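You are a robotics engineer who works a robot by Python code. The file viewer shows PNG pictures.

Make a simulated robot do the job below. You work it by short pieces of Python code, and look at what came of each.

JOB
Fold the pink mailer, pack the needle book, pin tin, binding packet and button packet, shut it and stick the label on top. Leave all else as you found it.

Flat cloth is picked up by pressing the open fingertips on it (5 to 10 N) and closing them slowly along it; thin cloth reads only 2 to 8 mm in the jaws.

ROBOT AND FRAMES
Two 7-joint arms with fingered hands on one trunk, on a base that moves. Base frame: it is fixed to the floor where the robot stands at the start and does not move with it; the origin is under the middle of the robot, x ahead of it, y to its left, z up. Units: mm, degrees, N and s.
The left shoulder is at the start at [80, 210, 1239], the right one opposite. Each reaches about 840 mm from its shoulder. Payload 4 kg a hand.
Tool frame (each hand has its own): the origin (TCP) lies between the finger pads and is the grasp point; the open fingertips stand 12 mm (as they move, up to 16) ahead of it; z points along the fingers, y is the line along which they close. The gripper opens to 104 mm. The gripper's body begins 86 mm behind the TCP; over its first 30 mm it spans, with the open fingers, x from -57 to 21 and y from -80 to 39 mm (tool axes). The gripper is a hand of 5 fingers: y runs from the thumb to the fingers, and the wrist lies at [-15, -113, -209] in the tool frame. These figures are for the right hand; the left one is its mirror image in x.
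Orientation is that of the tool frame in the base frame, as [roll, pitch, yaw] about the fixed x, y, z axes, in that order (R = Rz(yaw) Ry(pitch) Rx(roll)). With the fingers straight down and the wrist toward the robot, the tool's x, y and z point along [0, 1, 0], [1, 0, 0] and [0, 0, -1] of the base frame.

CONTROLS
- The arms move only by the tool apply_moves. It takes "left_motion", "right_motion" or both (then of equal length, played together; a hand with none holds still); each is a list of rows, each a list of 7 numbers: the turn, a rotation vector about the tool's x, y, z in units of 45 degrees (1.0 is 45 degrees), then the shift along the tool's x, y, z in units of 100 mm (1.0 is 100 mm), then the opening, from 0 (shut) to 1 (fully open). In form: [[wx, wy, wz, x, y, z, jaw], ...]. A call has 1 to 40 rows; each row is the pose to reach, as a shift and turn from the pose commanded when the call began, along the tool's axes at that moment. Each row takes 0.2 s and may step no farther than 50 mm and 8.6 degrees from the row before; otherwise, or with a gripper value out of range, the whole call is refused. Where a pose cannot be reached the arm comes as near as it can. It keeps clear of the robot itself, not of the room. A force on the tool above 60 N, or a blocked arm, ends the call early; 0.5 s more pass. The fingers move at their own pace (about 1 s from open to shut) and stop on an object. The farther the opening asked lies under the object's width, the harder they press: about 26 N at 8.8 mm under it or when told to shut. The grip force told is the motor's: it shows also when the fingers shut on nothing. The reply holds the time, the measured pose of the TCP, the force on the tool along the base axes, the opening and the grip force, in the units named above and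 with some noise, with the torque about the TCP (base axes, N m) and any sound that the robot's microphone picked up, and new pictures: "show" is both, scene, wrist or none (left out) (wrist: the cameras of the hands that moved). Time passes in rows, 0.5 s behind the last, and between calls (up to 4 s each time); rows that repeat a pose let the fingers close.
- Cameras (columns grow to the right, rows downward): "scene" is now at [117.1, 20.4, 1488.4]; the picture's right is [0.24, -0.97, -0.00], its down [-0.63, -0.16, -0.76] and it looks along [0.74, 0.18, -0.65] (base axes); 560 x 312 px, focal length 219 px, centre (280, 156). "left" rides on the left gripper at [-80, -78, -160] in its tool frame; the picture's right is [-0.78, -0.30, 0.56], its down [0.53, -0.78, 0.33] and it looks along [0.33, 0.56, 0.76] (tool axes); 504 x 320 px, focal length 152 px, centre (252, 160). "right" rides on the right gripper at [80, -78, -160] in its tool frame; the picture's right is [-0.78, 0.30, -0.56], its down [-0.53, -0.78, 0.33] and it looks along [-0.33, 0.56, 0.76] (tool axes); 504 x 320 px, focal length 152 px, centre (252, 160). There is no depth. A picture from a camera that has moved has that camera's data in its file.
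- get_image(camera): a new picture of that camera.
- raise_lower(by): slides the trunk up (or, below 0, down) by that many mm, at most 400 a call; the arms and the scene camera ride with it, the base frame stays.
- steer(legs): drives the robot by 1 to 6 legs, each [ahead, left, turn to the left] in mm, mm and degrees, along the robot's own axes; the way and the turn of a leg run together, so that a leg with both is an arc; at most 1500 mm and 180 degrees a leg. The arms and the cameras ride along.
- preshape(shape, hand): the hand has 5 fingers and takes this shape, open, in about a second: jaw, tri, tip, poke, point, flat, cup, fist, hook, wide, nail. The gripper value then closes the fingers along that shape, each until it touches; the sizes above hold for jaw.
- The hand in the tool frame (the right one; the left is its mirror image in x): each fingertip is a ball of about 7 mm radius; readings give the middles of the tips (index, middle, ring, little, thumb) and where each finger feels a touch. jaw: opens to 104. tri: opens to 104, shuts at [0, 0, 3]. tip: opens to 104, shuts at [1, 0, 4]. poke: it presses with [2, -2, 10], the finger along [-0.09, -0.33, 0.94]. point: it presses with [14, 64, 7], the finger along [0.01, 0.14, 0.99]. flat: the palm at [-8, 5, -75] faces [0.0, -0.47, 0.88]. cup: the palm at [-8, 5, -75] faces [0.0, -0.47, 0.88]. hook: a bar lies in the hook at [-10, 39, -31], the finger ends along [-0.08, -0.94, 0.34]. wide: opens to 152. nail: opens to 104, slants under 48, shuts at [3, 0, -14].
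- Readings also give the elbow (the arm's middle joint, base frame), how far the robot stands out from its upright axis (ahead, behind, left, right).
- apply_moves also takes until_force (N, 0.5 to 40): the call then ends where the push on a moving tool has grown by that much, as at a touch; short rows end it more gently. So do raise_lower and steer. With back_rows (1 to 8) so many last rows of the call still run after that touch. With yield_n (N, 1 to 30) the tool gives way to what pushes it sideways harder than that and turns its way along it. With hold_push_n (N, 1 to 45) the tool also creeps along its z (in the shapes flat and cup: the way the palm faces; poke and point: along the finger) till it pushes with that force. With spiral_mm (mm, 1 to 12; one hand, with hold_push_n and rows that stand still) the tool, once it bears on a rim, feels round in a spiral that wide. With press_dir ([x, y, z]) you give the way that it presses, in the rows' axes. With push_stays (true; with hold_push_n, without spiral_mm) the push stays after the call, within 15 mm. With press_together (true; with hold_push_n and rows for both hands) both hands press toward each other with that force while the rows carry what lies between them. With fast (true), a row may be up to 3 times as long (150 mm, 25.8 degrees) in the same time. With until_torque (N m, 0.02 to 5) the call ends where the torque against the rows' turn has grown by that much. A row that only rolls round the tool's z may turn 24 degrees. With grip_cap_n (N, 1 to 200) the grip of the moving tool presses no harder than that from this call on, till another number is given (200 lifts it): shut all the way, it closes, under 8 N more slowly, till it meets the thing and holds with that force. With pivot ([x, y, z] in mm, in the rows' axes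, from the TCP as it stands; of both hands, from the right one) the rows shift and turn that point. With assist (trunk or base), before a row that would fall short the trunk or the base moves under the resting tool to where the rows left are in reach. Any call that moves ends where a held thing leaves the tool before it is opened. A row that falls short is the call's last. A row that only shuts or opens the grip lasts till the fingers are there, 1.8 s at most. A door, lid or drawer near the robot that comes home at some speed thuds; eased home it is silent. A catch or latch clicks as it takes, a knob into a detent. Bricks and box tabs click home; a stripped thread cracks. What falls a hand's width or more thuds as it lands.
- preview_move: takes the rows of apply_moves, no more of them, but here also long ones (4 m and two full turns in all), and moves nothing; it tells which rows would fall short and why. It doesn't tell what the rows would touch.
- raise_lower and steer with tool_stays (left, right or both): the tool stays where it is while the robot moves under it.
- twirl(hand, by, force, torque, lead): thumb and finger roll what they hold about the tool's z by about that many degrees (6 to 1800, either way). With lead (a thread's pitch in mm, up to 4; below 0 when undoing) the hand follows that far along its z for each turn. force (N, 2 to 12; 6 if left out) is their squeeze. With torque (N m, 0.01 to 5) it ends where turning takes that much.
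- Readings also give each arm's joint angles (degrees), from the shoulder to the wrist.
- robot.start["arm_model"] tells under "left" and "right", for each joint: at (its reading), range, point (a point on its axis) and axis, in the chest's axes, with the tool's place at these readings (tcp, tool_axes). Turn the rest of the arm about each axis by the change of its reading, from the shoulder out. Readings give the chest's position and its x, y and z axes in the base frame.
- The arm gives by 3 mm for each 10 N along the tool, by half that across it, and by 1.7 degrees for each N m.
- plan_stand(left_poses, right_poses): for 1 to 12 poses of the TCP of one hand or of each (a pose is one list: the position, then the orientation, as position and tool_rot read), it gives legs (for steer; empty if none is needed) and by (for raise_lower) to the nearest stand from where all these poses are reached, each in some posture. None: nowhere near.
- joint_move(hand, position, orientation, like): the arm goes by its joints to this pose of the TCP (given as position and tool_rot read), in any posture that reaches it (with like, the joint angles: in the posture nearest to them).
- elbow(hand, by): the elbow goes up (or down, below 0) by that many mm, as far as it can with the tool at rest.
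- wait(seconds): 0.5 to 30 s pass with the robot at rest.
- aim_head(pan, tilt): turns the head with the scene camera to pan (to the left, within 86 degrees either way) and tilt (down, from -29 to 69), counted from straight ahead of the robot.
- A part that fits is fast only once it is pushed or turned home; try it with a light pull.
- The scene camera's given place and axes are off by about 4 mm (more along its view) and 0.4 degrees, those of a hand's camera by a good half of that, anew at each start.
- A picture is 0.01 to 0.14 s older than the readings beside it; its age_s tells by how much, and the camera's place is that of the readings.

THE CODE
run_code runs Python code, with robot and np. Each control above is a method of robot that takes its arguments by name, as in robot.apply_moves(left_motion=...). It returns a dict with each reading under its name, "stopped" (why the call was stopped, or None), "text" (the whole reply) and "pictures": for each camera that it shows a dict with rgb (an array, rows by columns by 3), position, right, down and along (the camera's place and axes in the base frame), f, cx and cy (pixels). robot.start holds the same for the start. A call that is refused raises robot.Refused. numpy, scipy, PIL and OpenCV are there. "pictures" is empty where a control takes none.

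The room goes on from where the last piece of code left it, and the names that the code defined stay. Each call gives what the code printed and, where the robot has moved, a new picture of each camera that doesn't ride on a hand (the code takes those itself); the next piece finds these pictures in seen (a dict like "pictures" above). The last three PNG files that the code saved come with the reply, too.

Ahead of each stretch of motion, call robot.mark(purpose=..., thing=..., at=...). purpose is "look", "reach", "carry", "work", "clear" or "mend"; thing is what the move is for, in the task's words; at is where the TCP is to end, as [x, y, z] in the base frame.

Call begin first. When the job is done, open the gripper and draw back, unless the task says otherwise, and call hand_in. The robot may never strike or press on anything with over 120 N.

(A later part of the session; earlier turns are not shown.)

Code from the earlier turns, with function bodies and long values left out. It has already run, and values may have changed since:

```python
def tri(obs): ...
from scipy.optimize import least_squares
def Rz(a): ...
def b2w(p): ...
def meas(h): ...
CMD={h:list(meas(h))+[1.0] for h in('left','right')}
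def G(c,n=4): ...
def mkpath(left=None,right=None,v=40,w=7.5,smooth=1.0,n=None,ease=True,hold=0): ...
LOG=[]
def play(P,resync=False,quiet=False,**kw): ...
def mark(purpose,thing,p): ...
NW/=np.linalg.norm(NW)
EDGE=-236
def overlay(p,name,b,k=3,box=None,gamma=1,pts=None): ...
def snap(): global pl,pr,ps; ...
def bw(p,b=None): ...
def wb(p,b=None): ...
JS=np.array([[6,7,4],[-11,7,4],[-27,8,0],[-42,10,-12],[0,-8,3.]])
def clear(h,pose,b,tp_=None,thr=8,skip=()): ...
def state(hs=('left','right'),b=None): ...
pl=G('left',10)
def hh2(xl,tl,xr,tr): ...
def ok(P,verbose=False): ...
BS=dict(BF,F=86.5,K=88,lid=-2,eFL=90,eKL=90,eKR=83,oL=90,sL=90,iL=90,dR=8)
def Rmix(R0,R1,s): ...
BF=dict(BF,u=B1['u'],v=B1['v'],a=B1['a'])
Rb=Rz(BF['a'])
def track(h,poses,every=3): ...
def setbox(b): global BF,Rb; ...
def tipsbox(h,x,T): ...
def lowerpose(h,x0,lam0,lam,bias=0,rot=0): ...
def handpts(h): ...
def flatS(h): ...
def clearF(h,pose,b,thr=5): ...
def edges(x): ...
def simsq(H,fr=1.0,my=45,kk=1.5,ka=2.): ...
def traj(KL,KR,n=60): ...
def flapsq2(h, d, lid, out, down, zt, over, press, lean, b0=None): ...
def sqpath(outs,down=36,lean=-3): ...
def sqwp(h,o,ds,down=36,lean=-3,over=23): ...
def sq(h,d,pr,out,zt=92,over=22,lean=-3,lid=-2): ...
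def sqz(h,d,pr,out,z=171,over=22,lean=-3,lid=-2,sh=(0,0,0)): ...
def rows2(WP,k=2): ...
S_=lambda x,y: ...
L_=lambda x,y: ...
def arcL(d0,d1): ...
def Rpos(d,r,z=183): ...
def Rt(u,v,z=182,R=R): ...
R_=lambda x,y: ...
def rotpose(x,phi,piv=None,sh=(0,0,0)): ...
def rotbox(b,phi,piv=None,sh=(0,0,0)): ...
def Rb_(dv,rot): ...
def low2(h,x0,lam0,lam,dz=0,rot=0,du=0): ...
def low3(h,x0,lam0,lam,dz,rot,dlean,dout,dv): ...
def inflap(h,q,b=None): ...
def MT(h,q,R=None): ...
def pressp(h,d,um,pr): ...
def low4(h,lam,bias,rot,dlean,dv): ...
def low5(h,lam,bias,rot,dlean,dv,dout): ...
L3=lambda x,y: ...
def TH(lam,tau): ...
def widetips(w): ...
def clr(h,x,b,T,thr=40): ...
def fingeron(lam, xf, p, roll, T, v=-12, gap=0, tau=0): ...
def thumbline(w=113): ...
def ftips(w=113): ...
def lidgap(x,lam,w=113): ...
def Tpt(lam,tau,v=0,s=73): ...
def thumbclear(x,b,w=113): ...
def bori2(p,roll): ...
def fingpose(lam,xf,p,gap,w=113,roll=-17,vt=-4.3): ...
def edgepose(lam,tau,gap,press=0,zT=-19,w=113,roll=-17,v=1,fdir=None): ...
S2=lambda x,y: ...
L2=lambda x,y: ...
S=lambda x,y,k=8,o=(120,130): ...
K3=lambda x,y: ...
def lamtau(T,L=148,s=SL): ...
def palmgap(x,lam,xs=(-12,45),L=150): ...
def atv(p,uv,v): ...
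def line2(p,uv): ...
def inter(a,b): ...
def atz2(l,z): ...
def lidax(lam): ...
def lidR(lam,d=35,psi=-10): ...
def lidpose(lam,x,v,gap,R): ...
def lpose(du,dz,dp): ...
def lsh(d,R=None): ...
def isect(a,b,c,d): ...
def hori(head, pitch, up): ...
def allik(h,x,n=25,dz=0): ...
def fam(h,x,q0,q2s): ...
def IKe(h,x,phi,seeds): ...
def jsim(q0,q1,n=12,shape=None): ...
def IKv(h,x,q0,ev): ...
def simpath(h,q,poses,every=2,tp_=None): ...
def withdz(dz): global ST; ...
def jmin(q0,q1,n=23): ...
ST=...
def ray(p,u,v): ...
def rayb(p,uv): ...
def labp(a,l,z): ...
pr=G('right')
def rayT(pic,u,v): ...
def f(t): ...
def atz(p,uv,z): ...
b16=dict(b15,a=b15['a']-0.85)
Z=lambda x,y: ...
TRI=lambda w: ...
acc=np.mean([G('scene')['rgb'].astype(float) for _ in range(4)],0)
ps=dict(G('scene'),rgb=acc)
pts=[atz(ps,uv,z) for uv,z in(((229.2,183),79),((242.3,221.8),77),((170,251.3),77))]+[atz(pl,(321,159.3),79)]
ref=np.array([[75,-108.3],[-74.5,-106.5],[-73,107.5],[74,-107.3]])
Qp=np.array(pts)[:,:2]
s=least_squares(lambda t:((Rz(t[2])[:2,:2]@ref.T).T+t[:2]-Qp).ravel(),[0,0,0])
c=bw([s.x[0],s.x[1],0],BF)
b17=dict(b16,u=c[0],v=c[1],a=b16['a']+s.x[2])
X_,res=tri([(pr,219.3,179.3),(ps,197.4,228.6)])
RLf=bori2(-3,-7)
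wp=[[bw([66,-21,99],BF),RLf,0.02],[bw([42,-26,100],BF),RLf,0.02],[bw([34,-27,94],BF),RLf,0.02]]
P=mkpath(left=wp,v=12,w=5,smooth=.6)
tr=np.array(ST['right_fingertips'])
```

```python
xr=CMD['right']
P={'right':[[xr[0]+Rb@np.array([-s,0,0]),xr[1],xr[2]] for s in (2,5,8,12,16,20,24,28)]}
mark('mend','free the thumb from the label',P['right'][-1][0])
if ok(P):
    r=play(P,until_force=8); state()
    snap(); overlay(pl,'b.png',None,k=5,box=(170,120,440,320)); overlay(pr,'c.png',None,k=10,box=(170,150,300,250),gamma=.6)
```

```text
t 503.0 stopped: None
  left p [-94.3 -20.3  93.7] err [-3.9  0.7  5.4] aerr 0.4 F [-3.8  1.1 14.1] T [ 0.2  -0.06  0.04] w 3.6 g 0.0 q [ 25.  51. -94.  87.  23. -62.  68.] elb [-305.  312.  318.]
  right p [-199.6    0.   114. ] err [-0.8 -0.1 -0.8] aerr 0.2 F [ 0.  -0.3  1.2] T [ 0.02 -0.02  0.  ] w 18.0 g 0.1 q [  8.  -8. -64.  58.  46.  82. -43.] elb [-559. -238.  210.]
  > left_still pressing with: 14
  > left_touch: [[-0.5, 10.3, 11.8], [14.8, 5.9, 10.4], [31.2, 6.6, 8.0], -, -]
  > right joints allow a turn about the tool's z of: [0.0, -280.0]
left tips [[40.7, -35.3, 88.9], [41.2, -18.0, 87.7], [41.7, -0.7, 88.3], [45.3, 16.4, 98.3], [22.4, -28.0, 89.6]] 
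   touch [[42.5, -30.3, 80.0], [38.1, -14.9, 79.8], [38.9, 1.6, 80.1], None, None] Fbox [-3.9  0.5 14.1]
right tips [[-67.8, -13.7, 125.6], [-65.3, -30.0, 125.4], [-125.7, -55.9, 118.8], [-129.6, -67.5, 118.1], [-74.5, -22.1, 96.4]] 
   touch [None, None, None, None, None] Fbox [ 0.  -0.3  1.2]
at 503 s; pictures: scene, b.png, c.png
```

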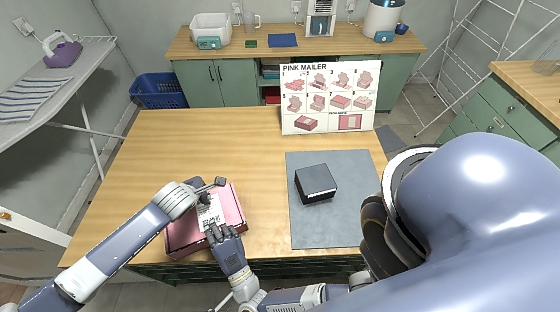

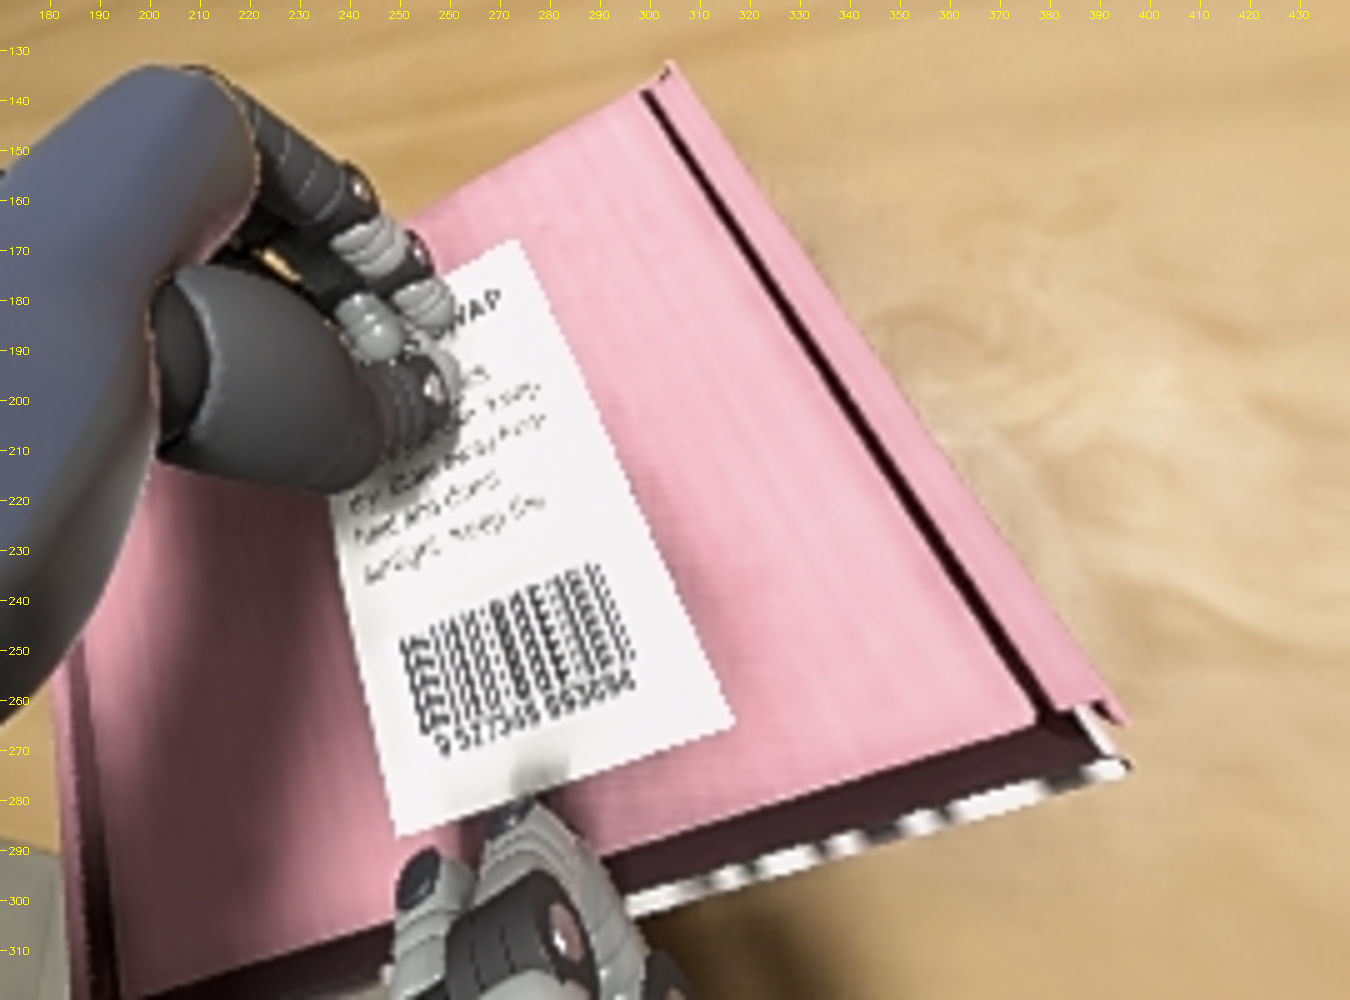

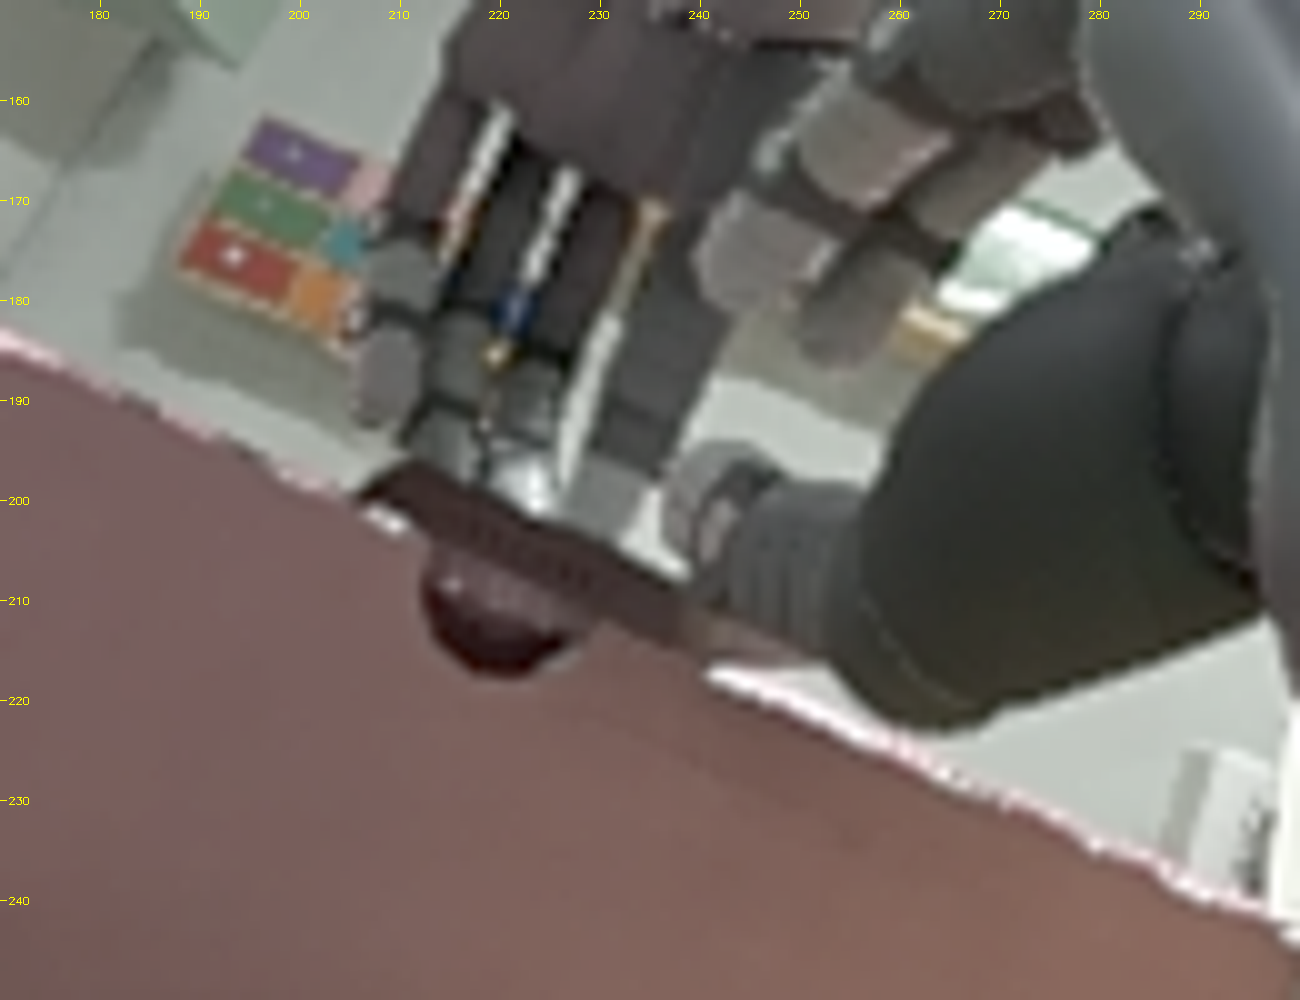

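```python
pts=[atz(pl,(170+641/5,120+90/5),79),atz(pl,(170+1038/5,120+722/5),77)]; print(np.array(pts).round(1))
print('label fr',atz(pl,(170+515/5,120+238/5),79).round(1))
c=bw([-4.3,0.3,0],BF); b18=dict(b17,u=c[0],v=c[1]); setbox(b18)
xr=CMD['right']; print(wb(xr[0],BF).round(1))
RS=hori(BF['a']+8,23,1); xs=[bw([-98.5,-20,54],BF),RS,.14]
P=mkpath(right=[[bw([-96,-22,110],BF),Rmix(xr[1],RS,.5),.15],[bw([-105,-21,80],BF),RS,.14],[bw([-103,-20,58],BF),RS,.14],xs],v=14,w=5,smooth=.6)
bb=dict(BS,lid=90.5)
for x in P['right']: print(wb(x[0],BF).round(),clear('right',x,bb,TRI(x[2]*104),12))
xw=[bw([-58,-25,91],BF),RLf,0.02]; print(hh2(xw,JS,xs,TRI(14))); track('right',P['right'],4); good=ok(P,True)
if good:
    mark('reach','front wall of the pink mailer',xs[0])
    r=play(P); state()
    snap(); overlay(pl,'b.png',None,k=5,box=(170,120,440,320)); overlay(pr,'c.png',None,k=3,gamma=.7)
```

```text
[[  72.6 -109.4   79. ]
 [ -74.9 -106.8   77. ]]
label fr [ 52.1 -61.4  79. ]
[-69.1 -22.3 113.3]
[-75. -22. 113.] {'thumbtip>front': 9, 'thumbtip>lid': 10, 'thumbtip>tuck': 10}
[-87. -22. 111.] {'thumbtip>front': 11}
[-97. -22. 107.] {}
[-101.  -21.   94.] {}
[-104.  -21.   82.] {}
[-104.  -21.   69.] {'indextip>front': 9, 'middletip>front': 7}
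[-102.  -20.   58.] {'indextip>front': 8, 'middletip>front': 5}
[-98. -20.  54.] {'indextip>front': 4, 'middle>front': 10, 'middletip>front': 2, 'middletip>tuck': 11}
(14, 'thumbtip', 'middle')
   0 [  8.  -9. -63.  59.  45.  81. -44.] 0.0 elb [-567. -238.  213.]
   4 [  8. -14. -62.  60.  46.  77. -47.] 0.0 elb [-592. -234.  219.]
   7 [ 20. -10. -76.  51.  50.  81. -44.] 0.0 elb [-570. -227.  213.]
every row is in reach
t 505.0 stopped: None
  left p [-93.6 -20.9  94.6] err [-3.2  0.2  6.3] aerr 0.4 F [-4.7  1.7 13.6] T [ 0.18 -0.03  0.02] w 2.7 g 0.0 q [ 25.  51. -94.  87.  23. -63.  68.] elb [-307.  308.  321.]
  right p [-228.3    6.2   55.7] err [-0.7 -0.1  0.2] aerr 0.2 F [0.1 0.1 0.8] T [ 0.02 -0.03  0.03] w 14.3 g 0.2 q [ 20. -11. -75.  51.  48.  81. -44.] elb [-573. -225.  216.]
  > left_still pressing with: 14
  > left_touch: [-, [15.5, 6.7, 13.0], -, -, -]
  > right_touch: [-, [-12.1, 19.3, 8.8], -, -, -]
  > right joints allow a turn about the tool's z of: [80.0, -290.0]
left tips [[45.7, -36.0, 89.8], [47.2, -18.8, 85.5], [46.7, -2.1, 88.8], [50.4, 15.6, 99.3], [27.5, -28.7, 90.5]] 
   touch [None, [43.9, -15.3, 78.0], None, None, None] Fbox [-4.9  1.1 13.6]
right tips [[-91.4, -11.1, 64.8], [-88.5, -27.3, 66.2], [-149.4, -52.7, 70.1], [-153.3, -64.2, 70.8], [-101.8, -21.2, 38.3]] 
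   touch [None, [-82.0, -30.1, 68.5], None, None, None] Fbox [0.1 0.1 0.8]
at 505 s; pictures: scene, b.png, c.png
```

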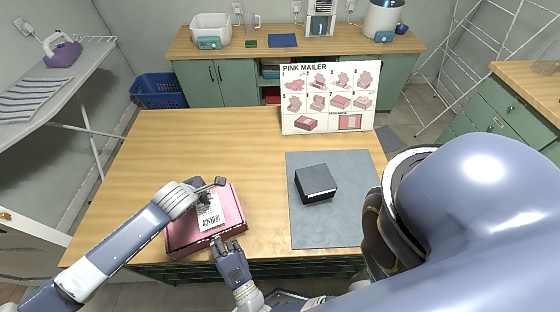

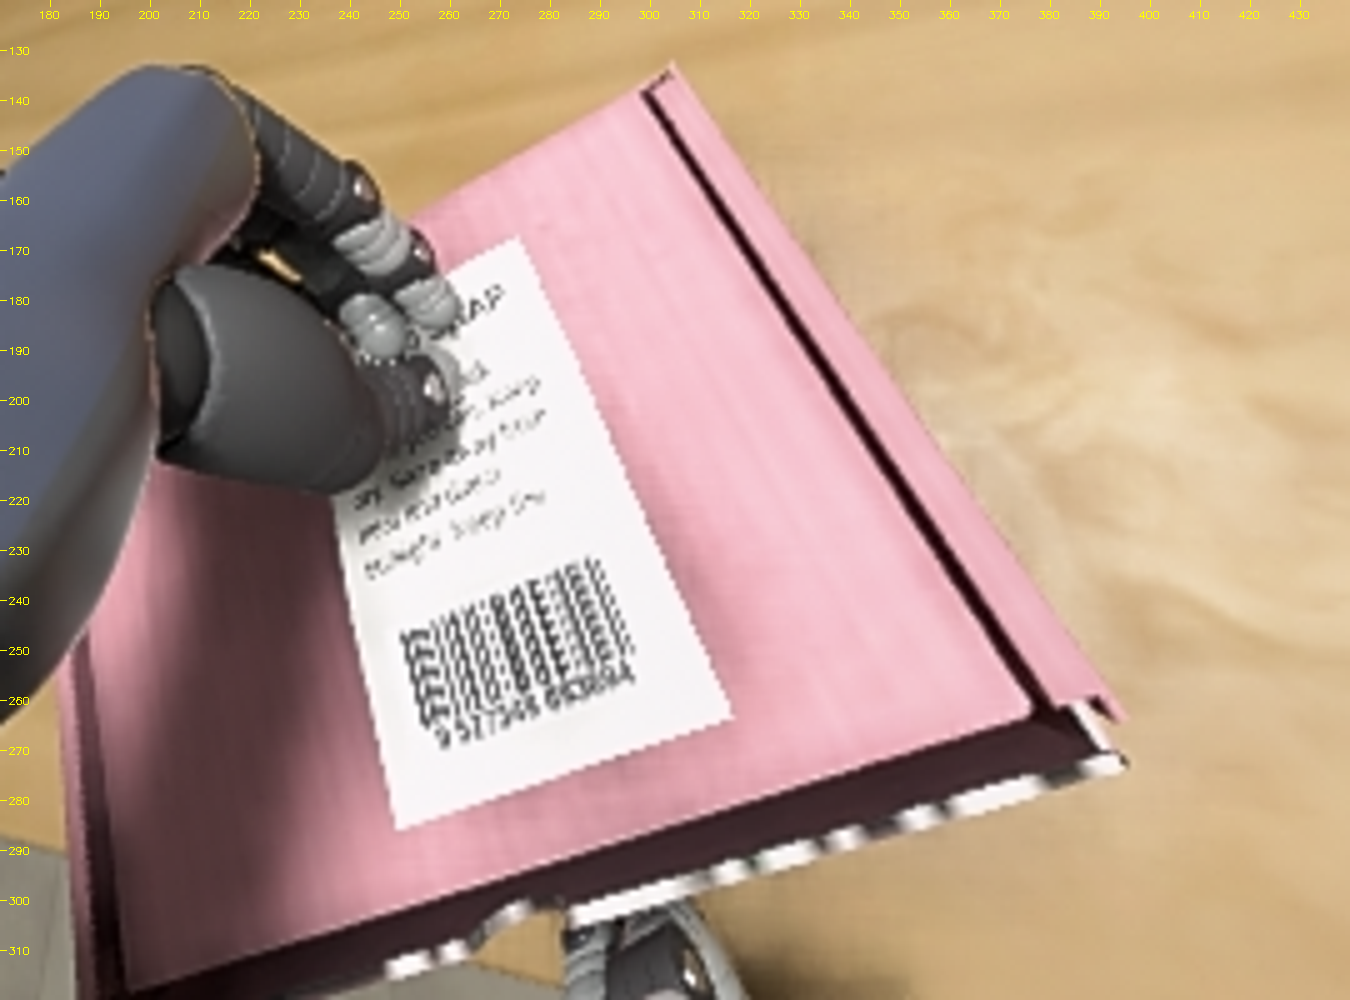

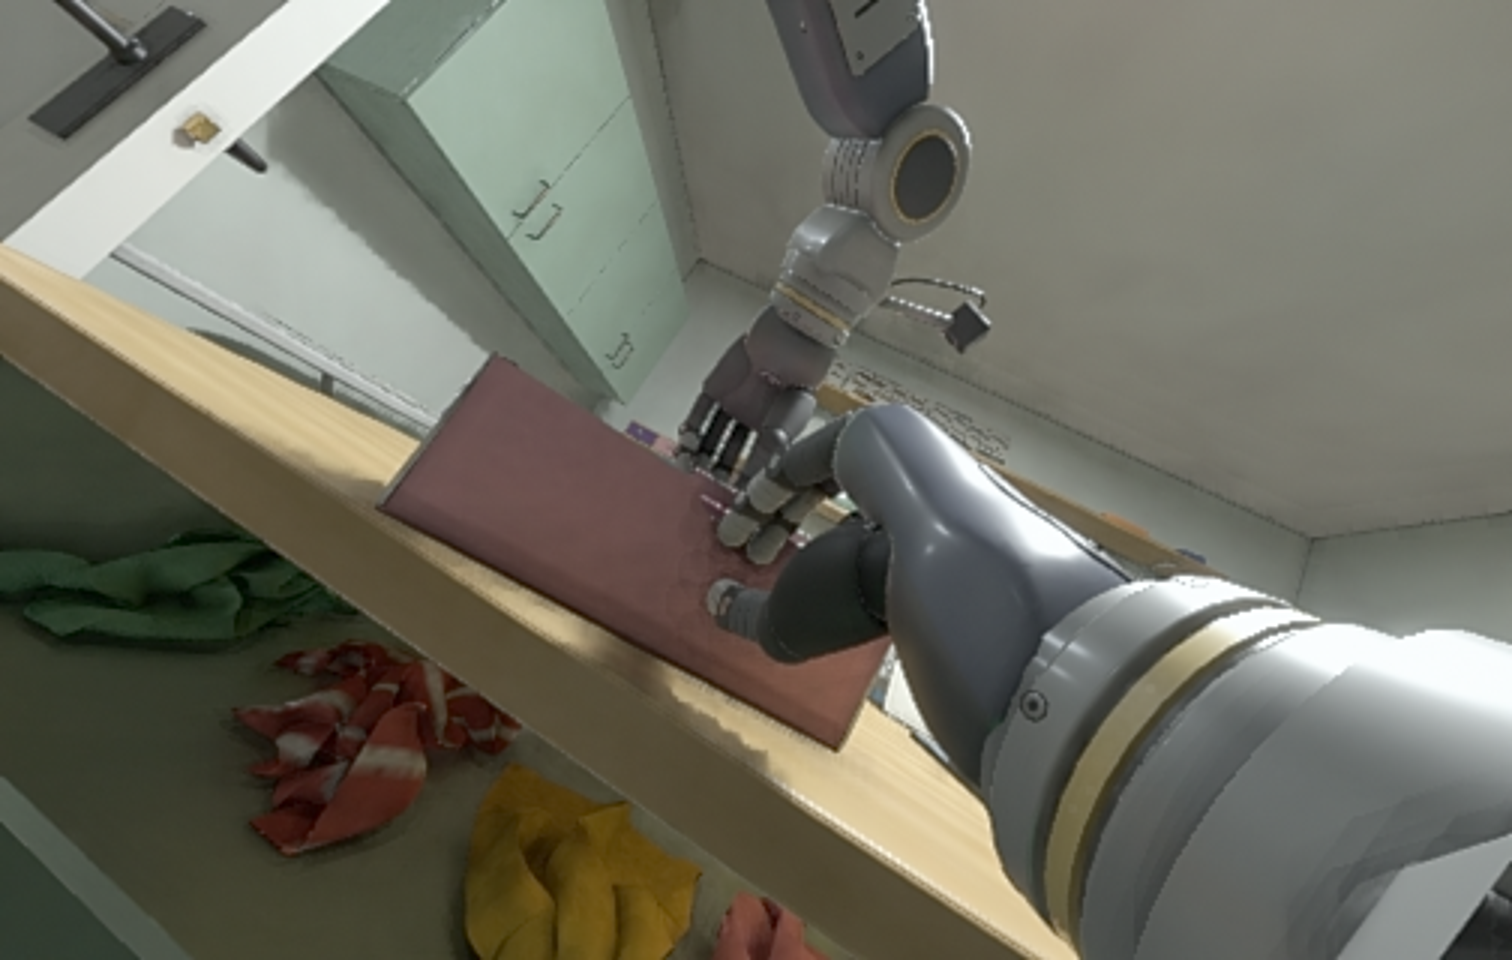

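```python
xl=CMD['left']
ss=np.r_[2,5,np.arange(9.5,97,5),99.5,100,100]
P={'left':[[xl[0]+Rb@np.array([-s,0,0]),xl[1],xl[2]] for s in ss]}
mark('work','wipe the label down on the lid',P['left'][-1][0])
if ok(P):
    r=play(P,hold_push_n=11); state()
    snap(); overlay(pl,'b.png',None,k=5,box=(170,70,440,290)); overlay(ps,'a.png',None,k=9,box=(145,165,265,280))
```

```text
t 509.9 stopped: None
  left p [-191.3   -5.6   90.1] err [0.4 0.1 2.9] aerr 0.0 F [ 2.  -0.5  9.6] T [ 0.15 -0.13 -0.06] w 3.0 g 0.0 q [  39.   42. -108.  105.    9.  -71.   74.] elb [-360.  336.  291.]
  right p [-227.7    6.2   55.4] err [-0.2 -0.1 -0.1] aerr 0.3 F [-3.3 -0.1 -1.8] T [ 0.04 -0.01 -0.03] w 14.5 g 0.0 q [ 20. -11. -75.  51.  48.  81. -44.] elb [-573. -225.  216.]
  > left_touch: [-, [15.1, 6.3, 11.5], -, -, -]
  > right_touch: [-, [-12.3, 20.7, 7.5], -, -, -]
  > left joints allow a turn about the tool's z of: [70.0, -70.0]
left tips [[-53.1, -33.9, 85.4], [-52.9, -16.8, 83.0], [-52.2, 0.1, 84.3], [-48.6, 17.8, 94.7], [-71.4, -26.6, 85.9]] 
   touch [None, [-55.3, -13.4, 75.1], None, None, None] Fbox [ 2.  -0.2  9.6]
right tips [[-90.8, -11.0, 64.5], [-88.2, -28.3, 66.4], [-148.9, -52.5, 69.9], [-152.8, -64.0, 70.6], [-101.8, -20.4, 39.0]] 
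   touch [None, [-82.1, -30.3, 70.0], None, None, None] Fbox [-3.2 -0.6 -1.8]
at 510 s; pictures: scene, b.png, a.png
```

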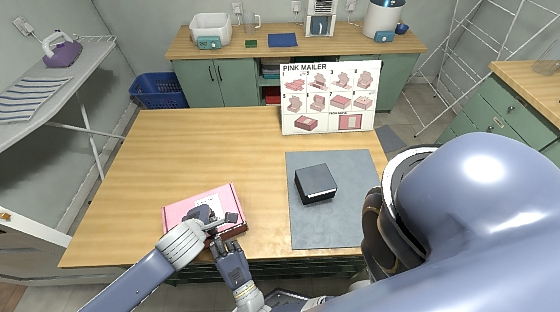

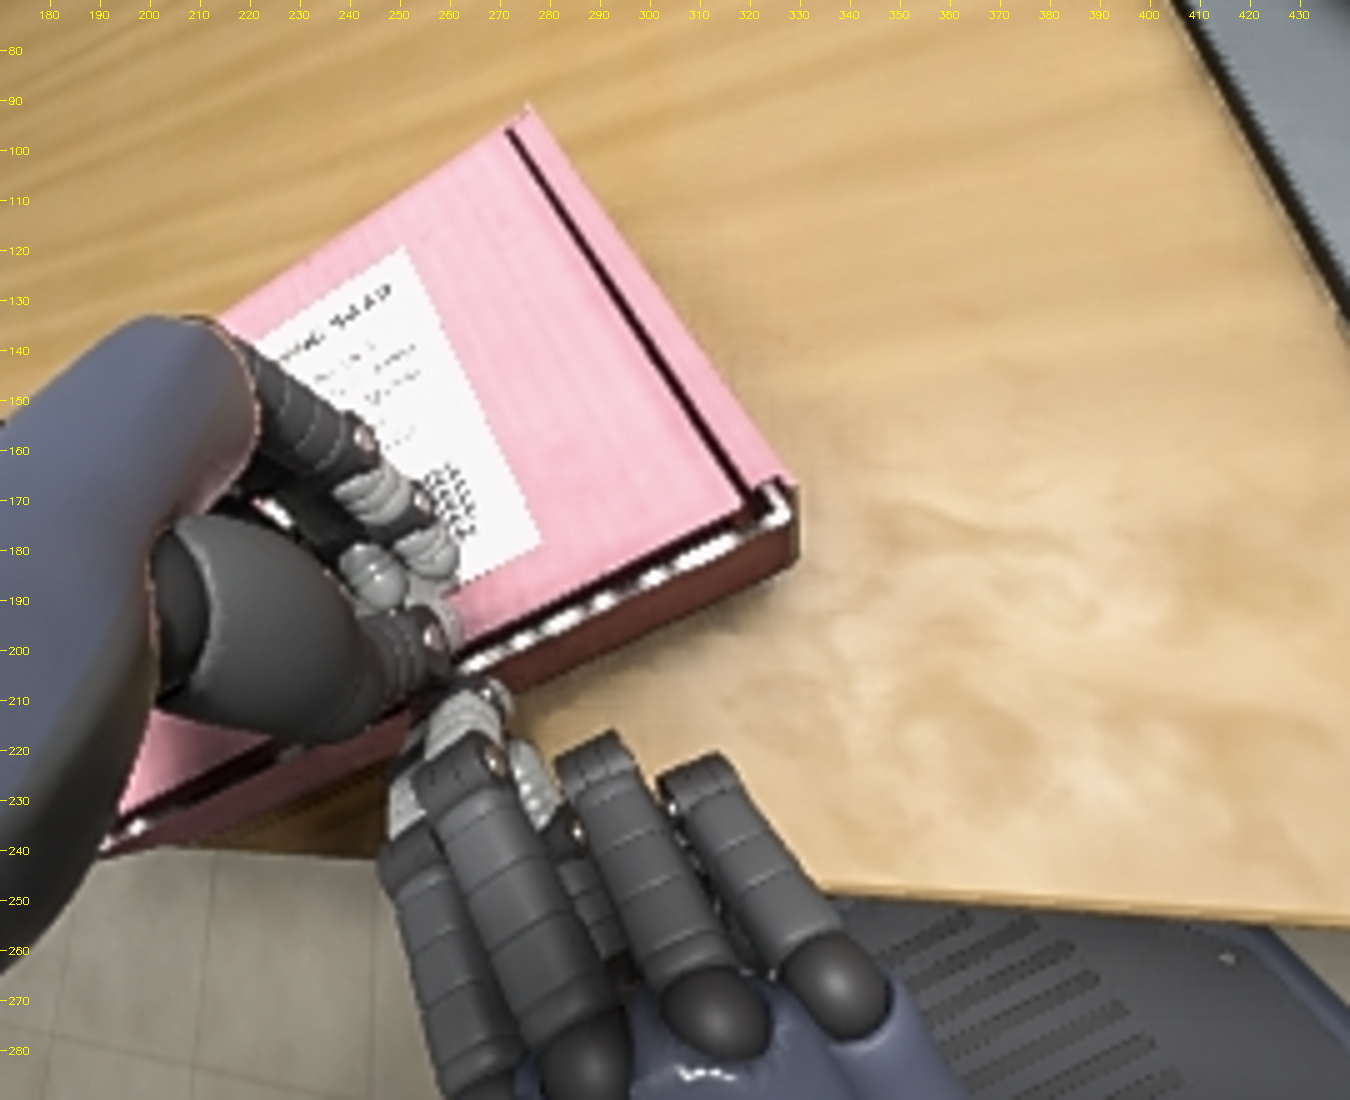

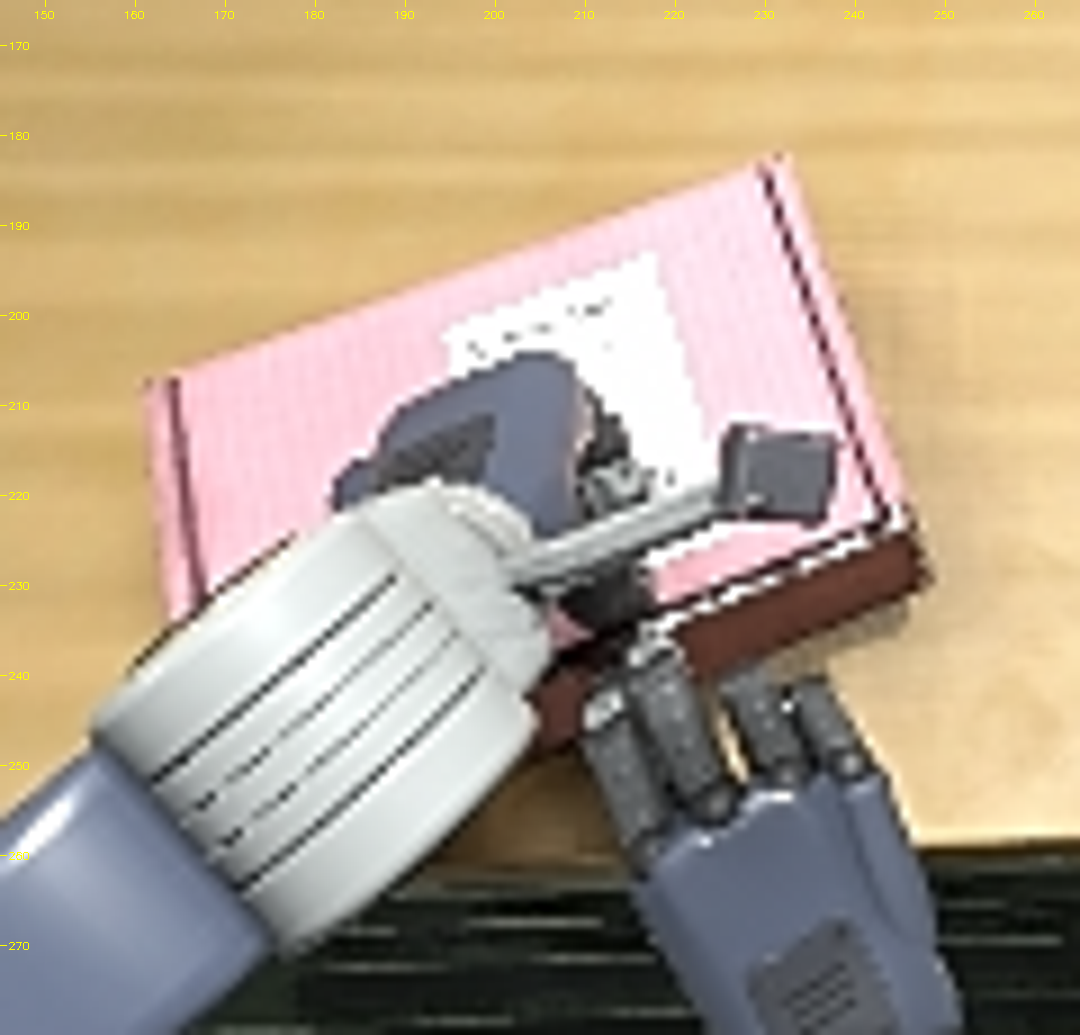

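```python
xl=CMD['left']; q=wb(xl[0],BF); print(q.round(1))
wp=[[bw([q[0]+2,q[1]+2,q[2]+22],BF),xl[1],.04],[bw([-30,40,160],BF),xl[1],.3],[bw([-5,95,190],BF),xl[1],.55]]
P=mkpath(left=wp,v=24,w=5,smooth=.9); print(len(P['left']))
mark('clear','label',wp[-1][0])
if ok(P):
    r=play(P); state(('right',))
    snap(); overlay(pl,'b.png',None,k=7,box=(245,120,460,300)); overlay(ps,'a.png',None,k=9,box=(145,165,265,280))
```

```text
[-61.4 -27.1  85.7]
9
t 512.6 stopped: None
  left p [-119.4  106.2  188.7] err [ 0.2 -1.6 -2.8] aerr 0.6 F [ 0.2 -0.6 -0.1] T [0.01 0.03 0.01] w 84.3 g 0.0 q [ 54.  60. -94. 110.  38. -70.  53.] elb [-372.  413.  360.]
  right p [-226.4    7.3   54.9] err [ 1.2  1.  -0.6] aerr 0.2 F [ 0.3  0.4 -0.3] T [ 0.02 -0.01 -0.01] w 13.6 g 0.0 q [ 20. -11. -75.  51.  48.  81. -44.] elb [-573. -227.  213.]
  > left joints allow a turn about the tool's z of: [200.0, -120.0]
right tips [[-89.7, -9.7, 64.0], [-87.0, -27.0, 65.9], [-147.6, -51.4, 69.4], [-151.5, -63.0, 70.1], [-100.7, -19.1, 38.5]] 
   touch [None, None, None, None, None] Fbox [ 0.3  0.4 -0.3]
at 513 s; pictures: scene, b.png, a.png
```

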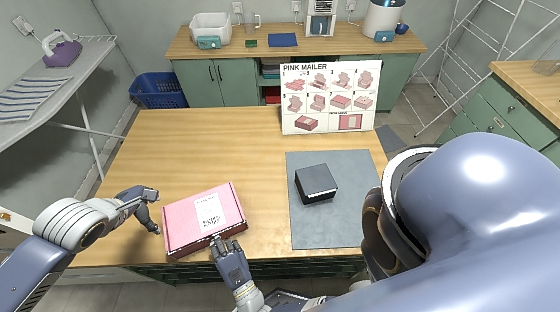

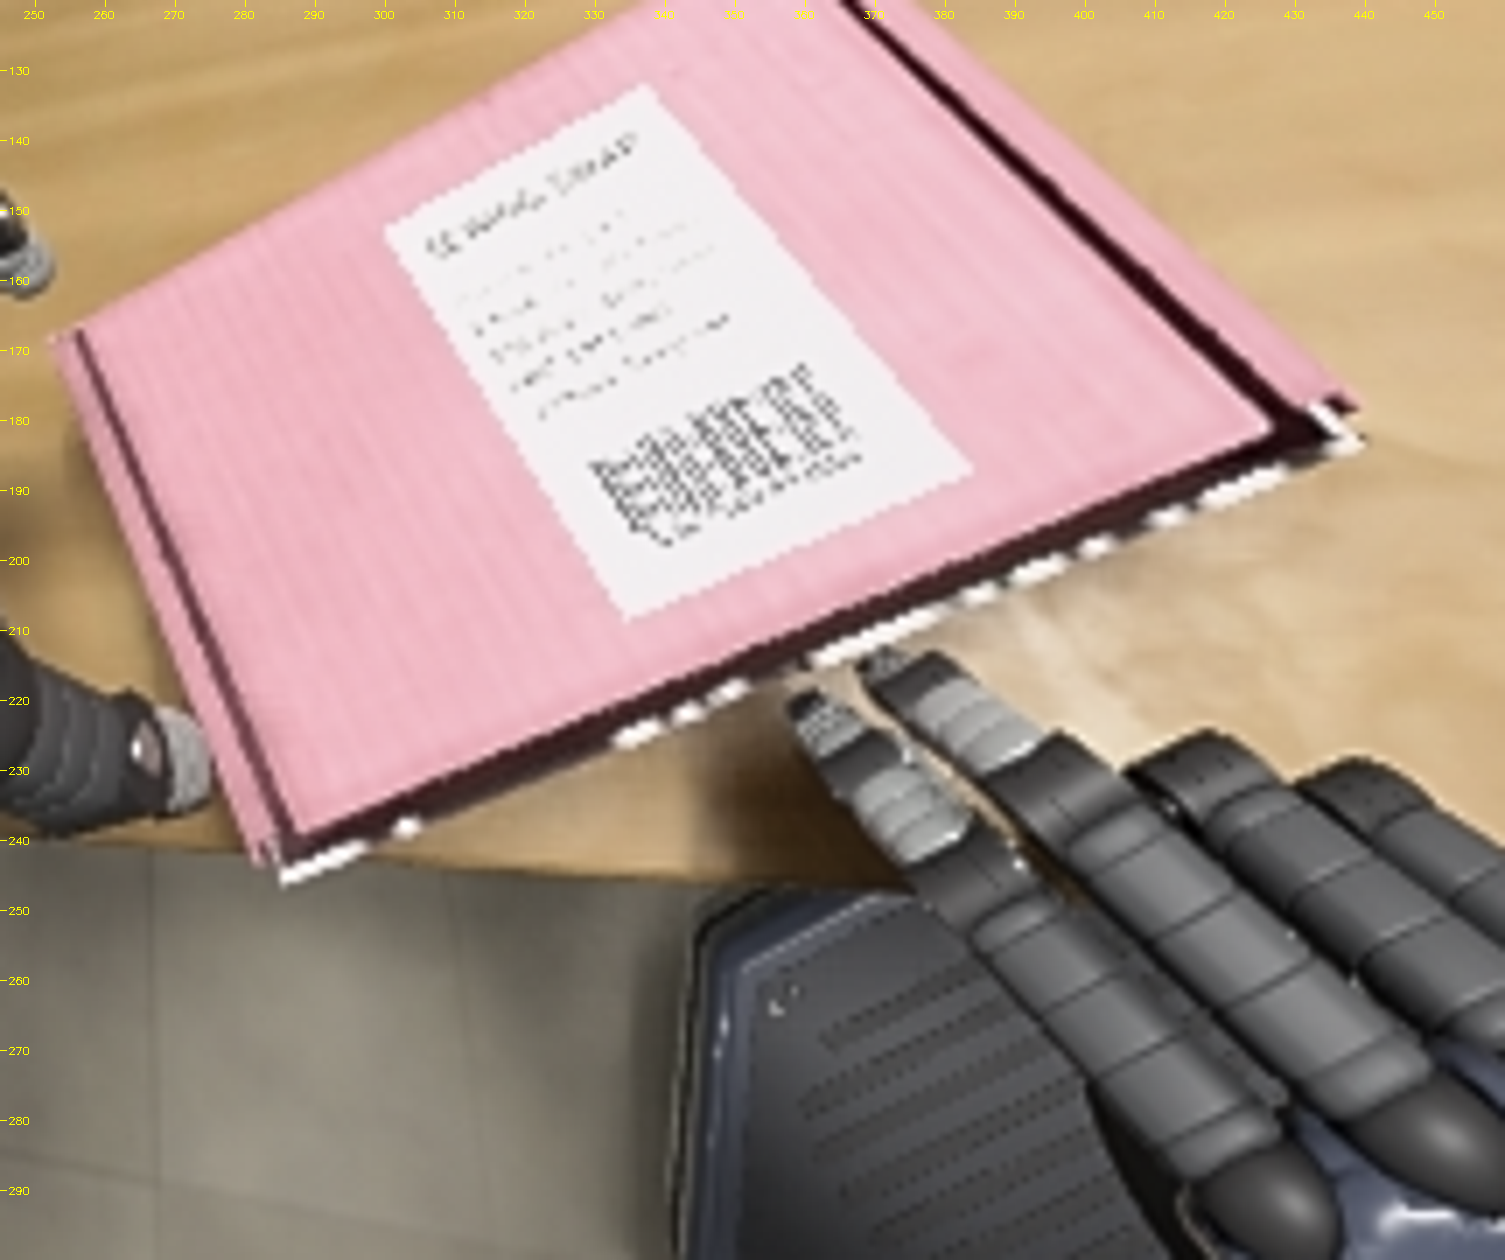

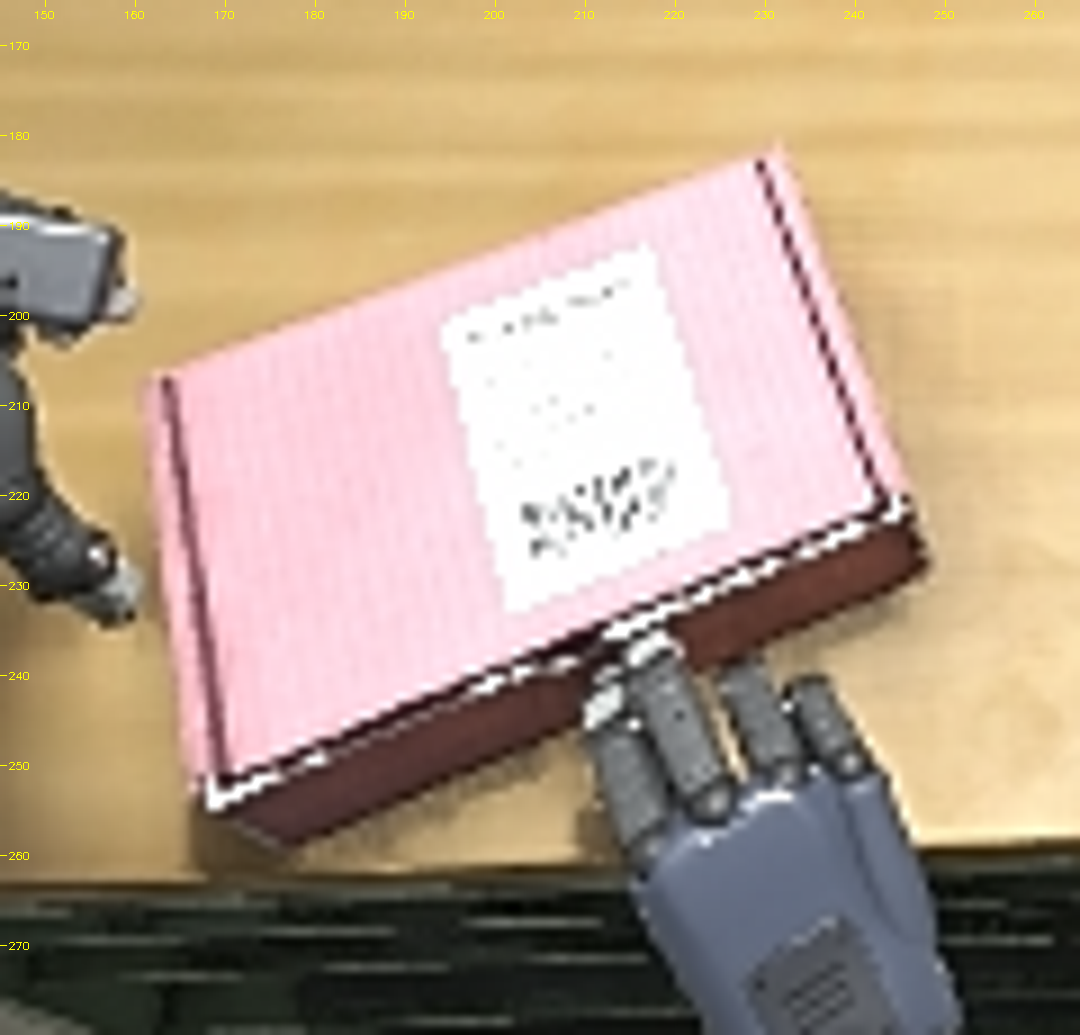

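```python
Z=lambda x,y:(245+x/7,120+y/7)
lc=[atz(pl,Z(*uv),z) for uv,z in(((383,230),78.7),((646,83),78.7),((974,469),77.3),((629,624),77.3))]
ld=[atz(pl,Z(*uv),z) for uv,z in(((84,330),79),((1273,427),77),((301,838),77))]
print('label',np.array(lc).round(1).tolist()); print('lid',np.array(ld).round(1).tolist())
print([round(float(np.linalg.norm(lc[i]-lc[(i+1)%4])),1) for i in range(4)],'centre',np.mean(lc,0).round(1),'lid centre',((ld[0]+ld[1])/2).round(1))
xr=CMD['right']; RS2=hori(BF['a']+1,24,1)
wp=[[bw([-102,-8,52],BF),Rmix(xr[1],RS2,.4),.14],[bw([-99,14,50],BF),RS2,.14],[bw([-85,16,50],BF),RS2,.14],[bw([-42,10,52],BF),hori(BF['a']-2,26,1),.14]]
P=mkpath(right=wp,v=9,w=4,smooth=.7); print(len(P['right']))
for x in P['right'][::2]: print(wb(x[0],BF).round(),clear('right',x,None,TRI(14),30))
track('right',P['right'],4); ok(P,True)
```

```text
label [[57.5, 15.9, 78.7], [58.4, -60.5, 78.7], [-55.6, -60.3, 77.3], [-57.1, 15.6, 77.3]]
lid [[76.2, 107.0, 79.0], [-69.3, -106.0, 77.0], [-71.7, 105.9, 77.0]]
[76.4, 114.1, 75.9, 114.6] centre [  0.8 -22.3  78. ] lid centre [ 3.4  0.5 78. ]
12
[-100.  -16.   53.] {}
[-101.   -0.   51.] {'thumb>table': 29, 'thumbtip>table': 29}
[-96.  14.  50.] {'thumb>table': 28, 'thumbtip>table': 28}
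[-79.  15.  50.] {'thumb>table': 28, 'thumbtip>table': 29}
[-62.  13.  51.] {'thumb>table': 29, 'thumbtip>table': 30}
[-46.  11.  52.] {}
   0 [ 26. -12. -80.  50.  47.  81. -44.] 0.0 elb [-574. -216.  215.]
   4 [ 60. -22. -97.  39.  34.  83. -42.] 0.0 elb [-579. -141.  229.]
   8 [ 68. -23. -99.  39.  31.  79. -42.] 0.0 elb [-567. -130.  230.]
   11 [  73.  -23. -100.   39.   30.   77.  -42.] 0.0 elb [-560. -122.  231.]
every row is in reach
at 513 s; pictures: scene
```

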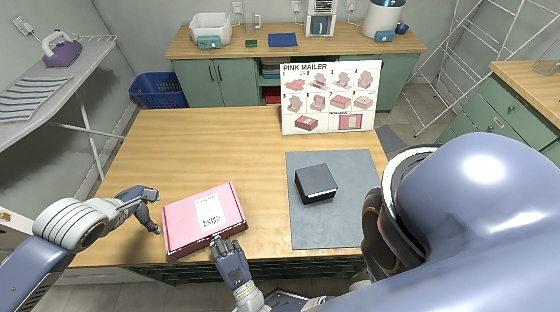

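```python
RS2=hori(BF['a']+7,25,1)
wp=[[bw([-102,-6,52],BF),RS2,.14],[bw([-99,14,50],BF),RS2,.14],[bw([-85,16,50],BF),RS2,.14],[bw([-44,10,52],BF),RS2,.14]]
P=mkpath(right=wp,v=9,w=4,smooth=.7); track('right',P['right'],4)
mark('mend','slide the pink mailer back from the table edge',wp[-1][0])
if ok(P):
    r=play(P); state(('right',))
    snap(); overlay(pl,'b.png',None,k=3); overlay(ps,'a.png',None,k=9,box=(145,155,265,280))
```

```text
0 [ 23. -12. -77.  51.  48.  80. -44.] 0.0 elb [-573. -220.  215.]
   4 [ 47. -17. -93.  46.  40.  78. -43.] 0.0 elb [-579. -178.  220.]
   8 [ 56. -16. -96.  46.  37.  74. -41.] 0.0 elb [-569. -172.  219.]
   11 [ 61. -16. -98.  46.  35.  71. -40.] 0.0 elb [-562. -169.  218.]
t 516.0 stopped: None
  left p [-119.4  106.4  188.6] err [ 0.2 -1.5 -2.9] aerr 0.6 F [ 0.1 -0.4  0.5] T [-0.04 -0.    0.  ] w 84.3 g 0.0 q [ 54.  60. -94. 110.  38. -70.  53.] elb [-372.  413.  360.]
  right p [-169.6   29.6   53.1] err [ 0.   0.8 -0.4] aerr 0.2 F [-0.1  0.1  0.4] T [-0.    0.03  0.02] w 14.1 g 0.0 q [  61.  -15. -100.   46.   36.   72.  -40.] elb [-560. -174.  217.]
  > right joints allow a turn about the tool's z of: [190.0, -10.0]
right tips [[-35.8, 19.9, 62.0], [-33.4, 2.6, 63.8], [-94.2, -21.0, 69.2], [-98.2, -32.5, 70.1], [-47.7, 10.5, 36.8]] 
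   touch [None, None, None, None, None] Fbox [-0.2  0.1  0.4]
at 516 s; pictures: scene, b.png, a.png
```

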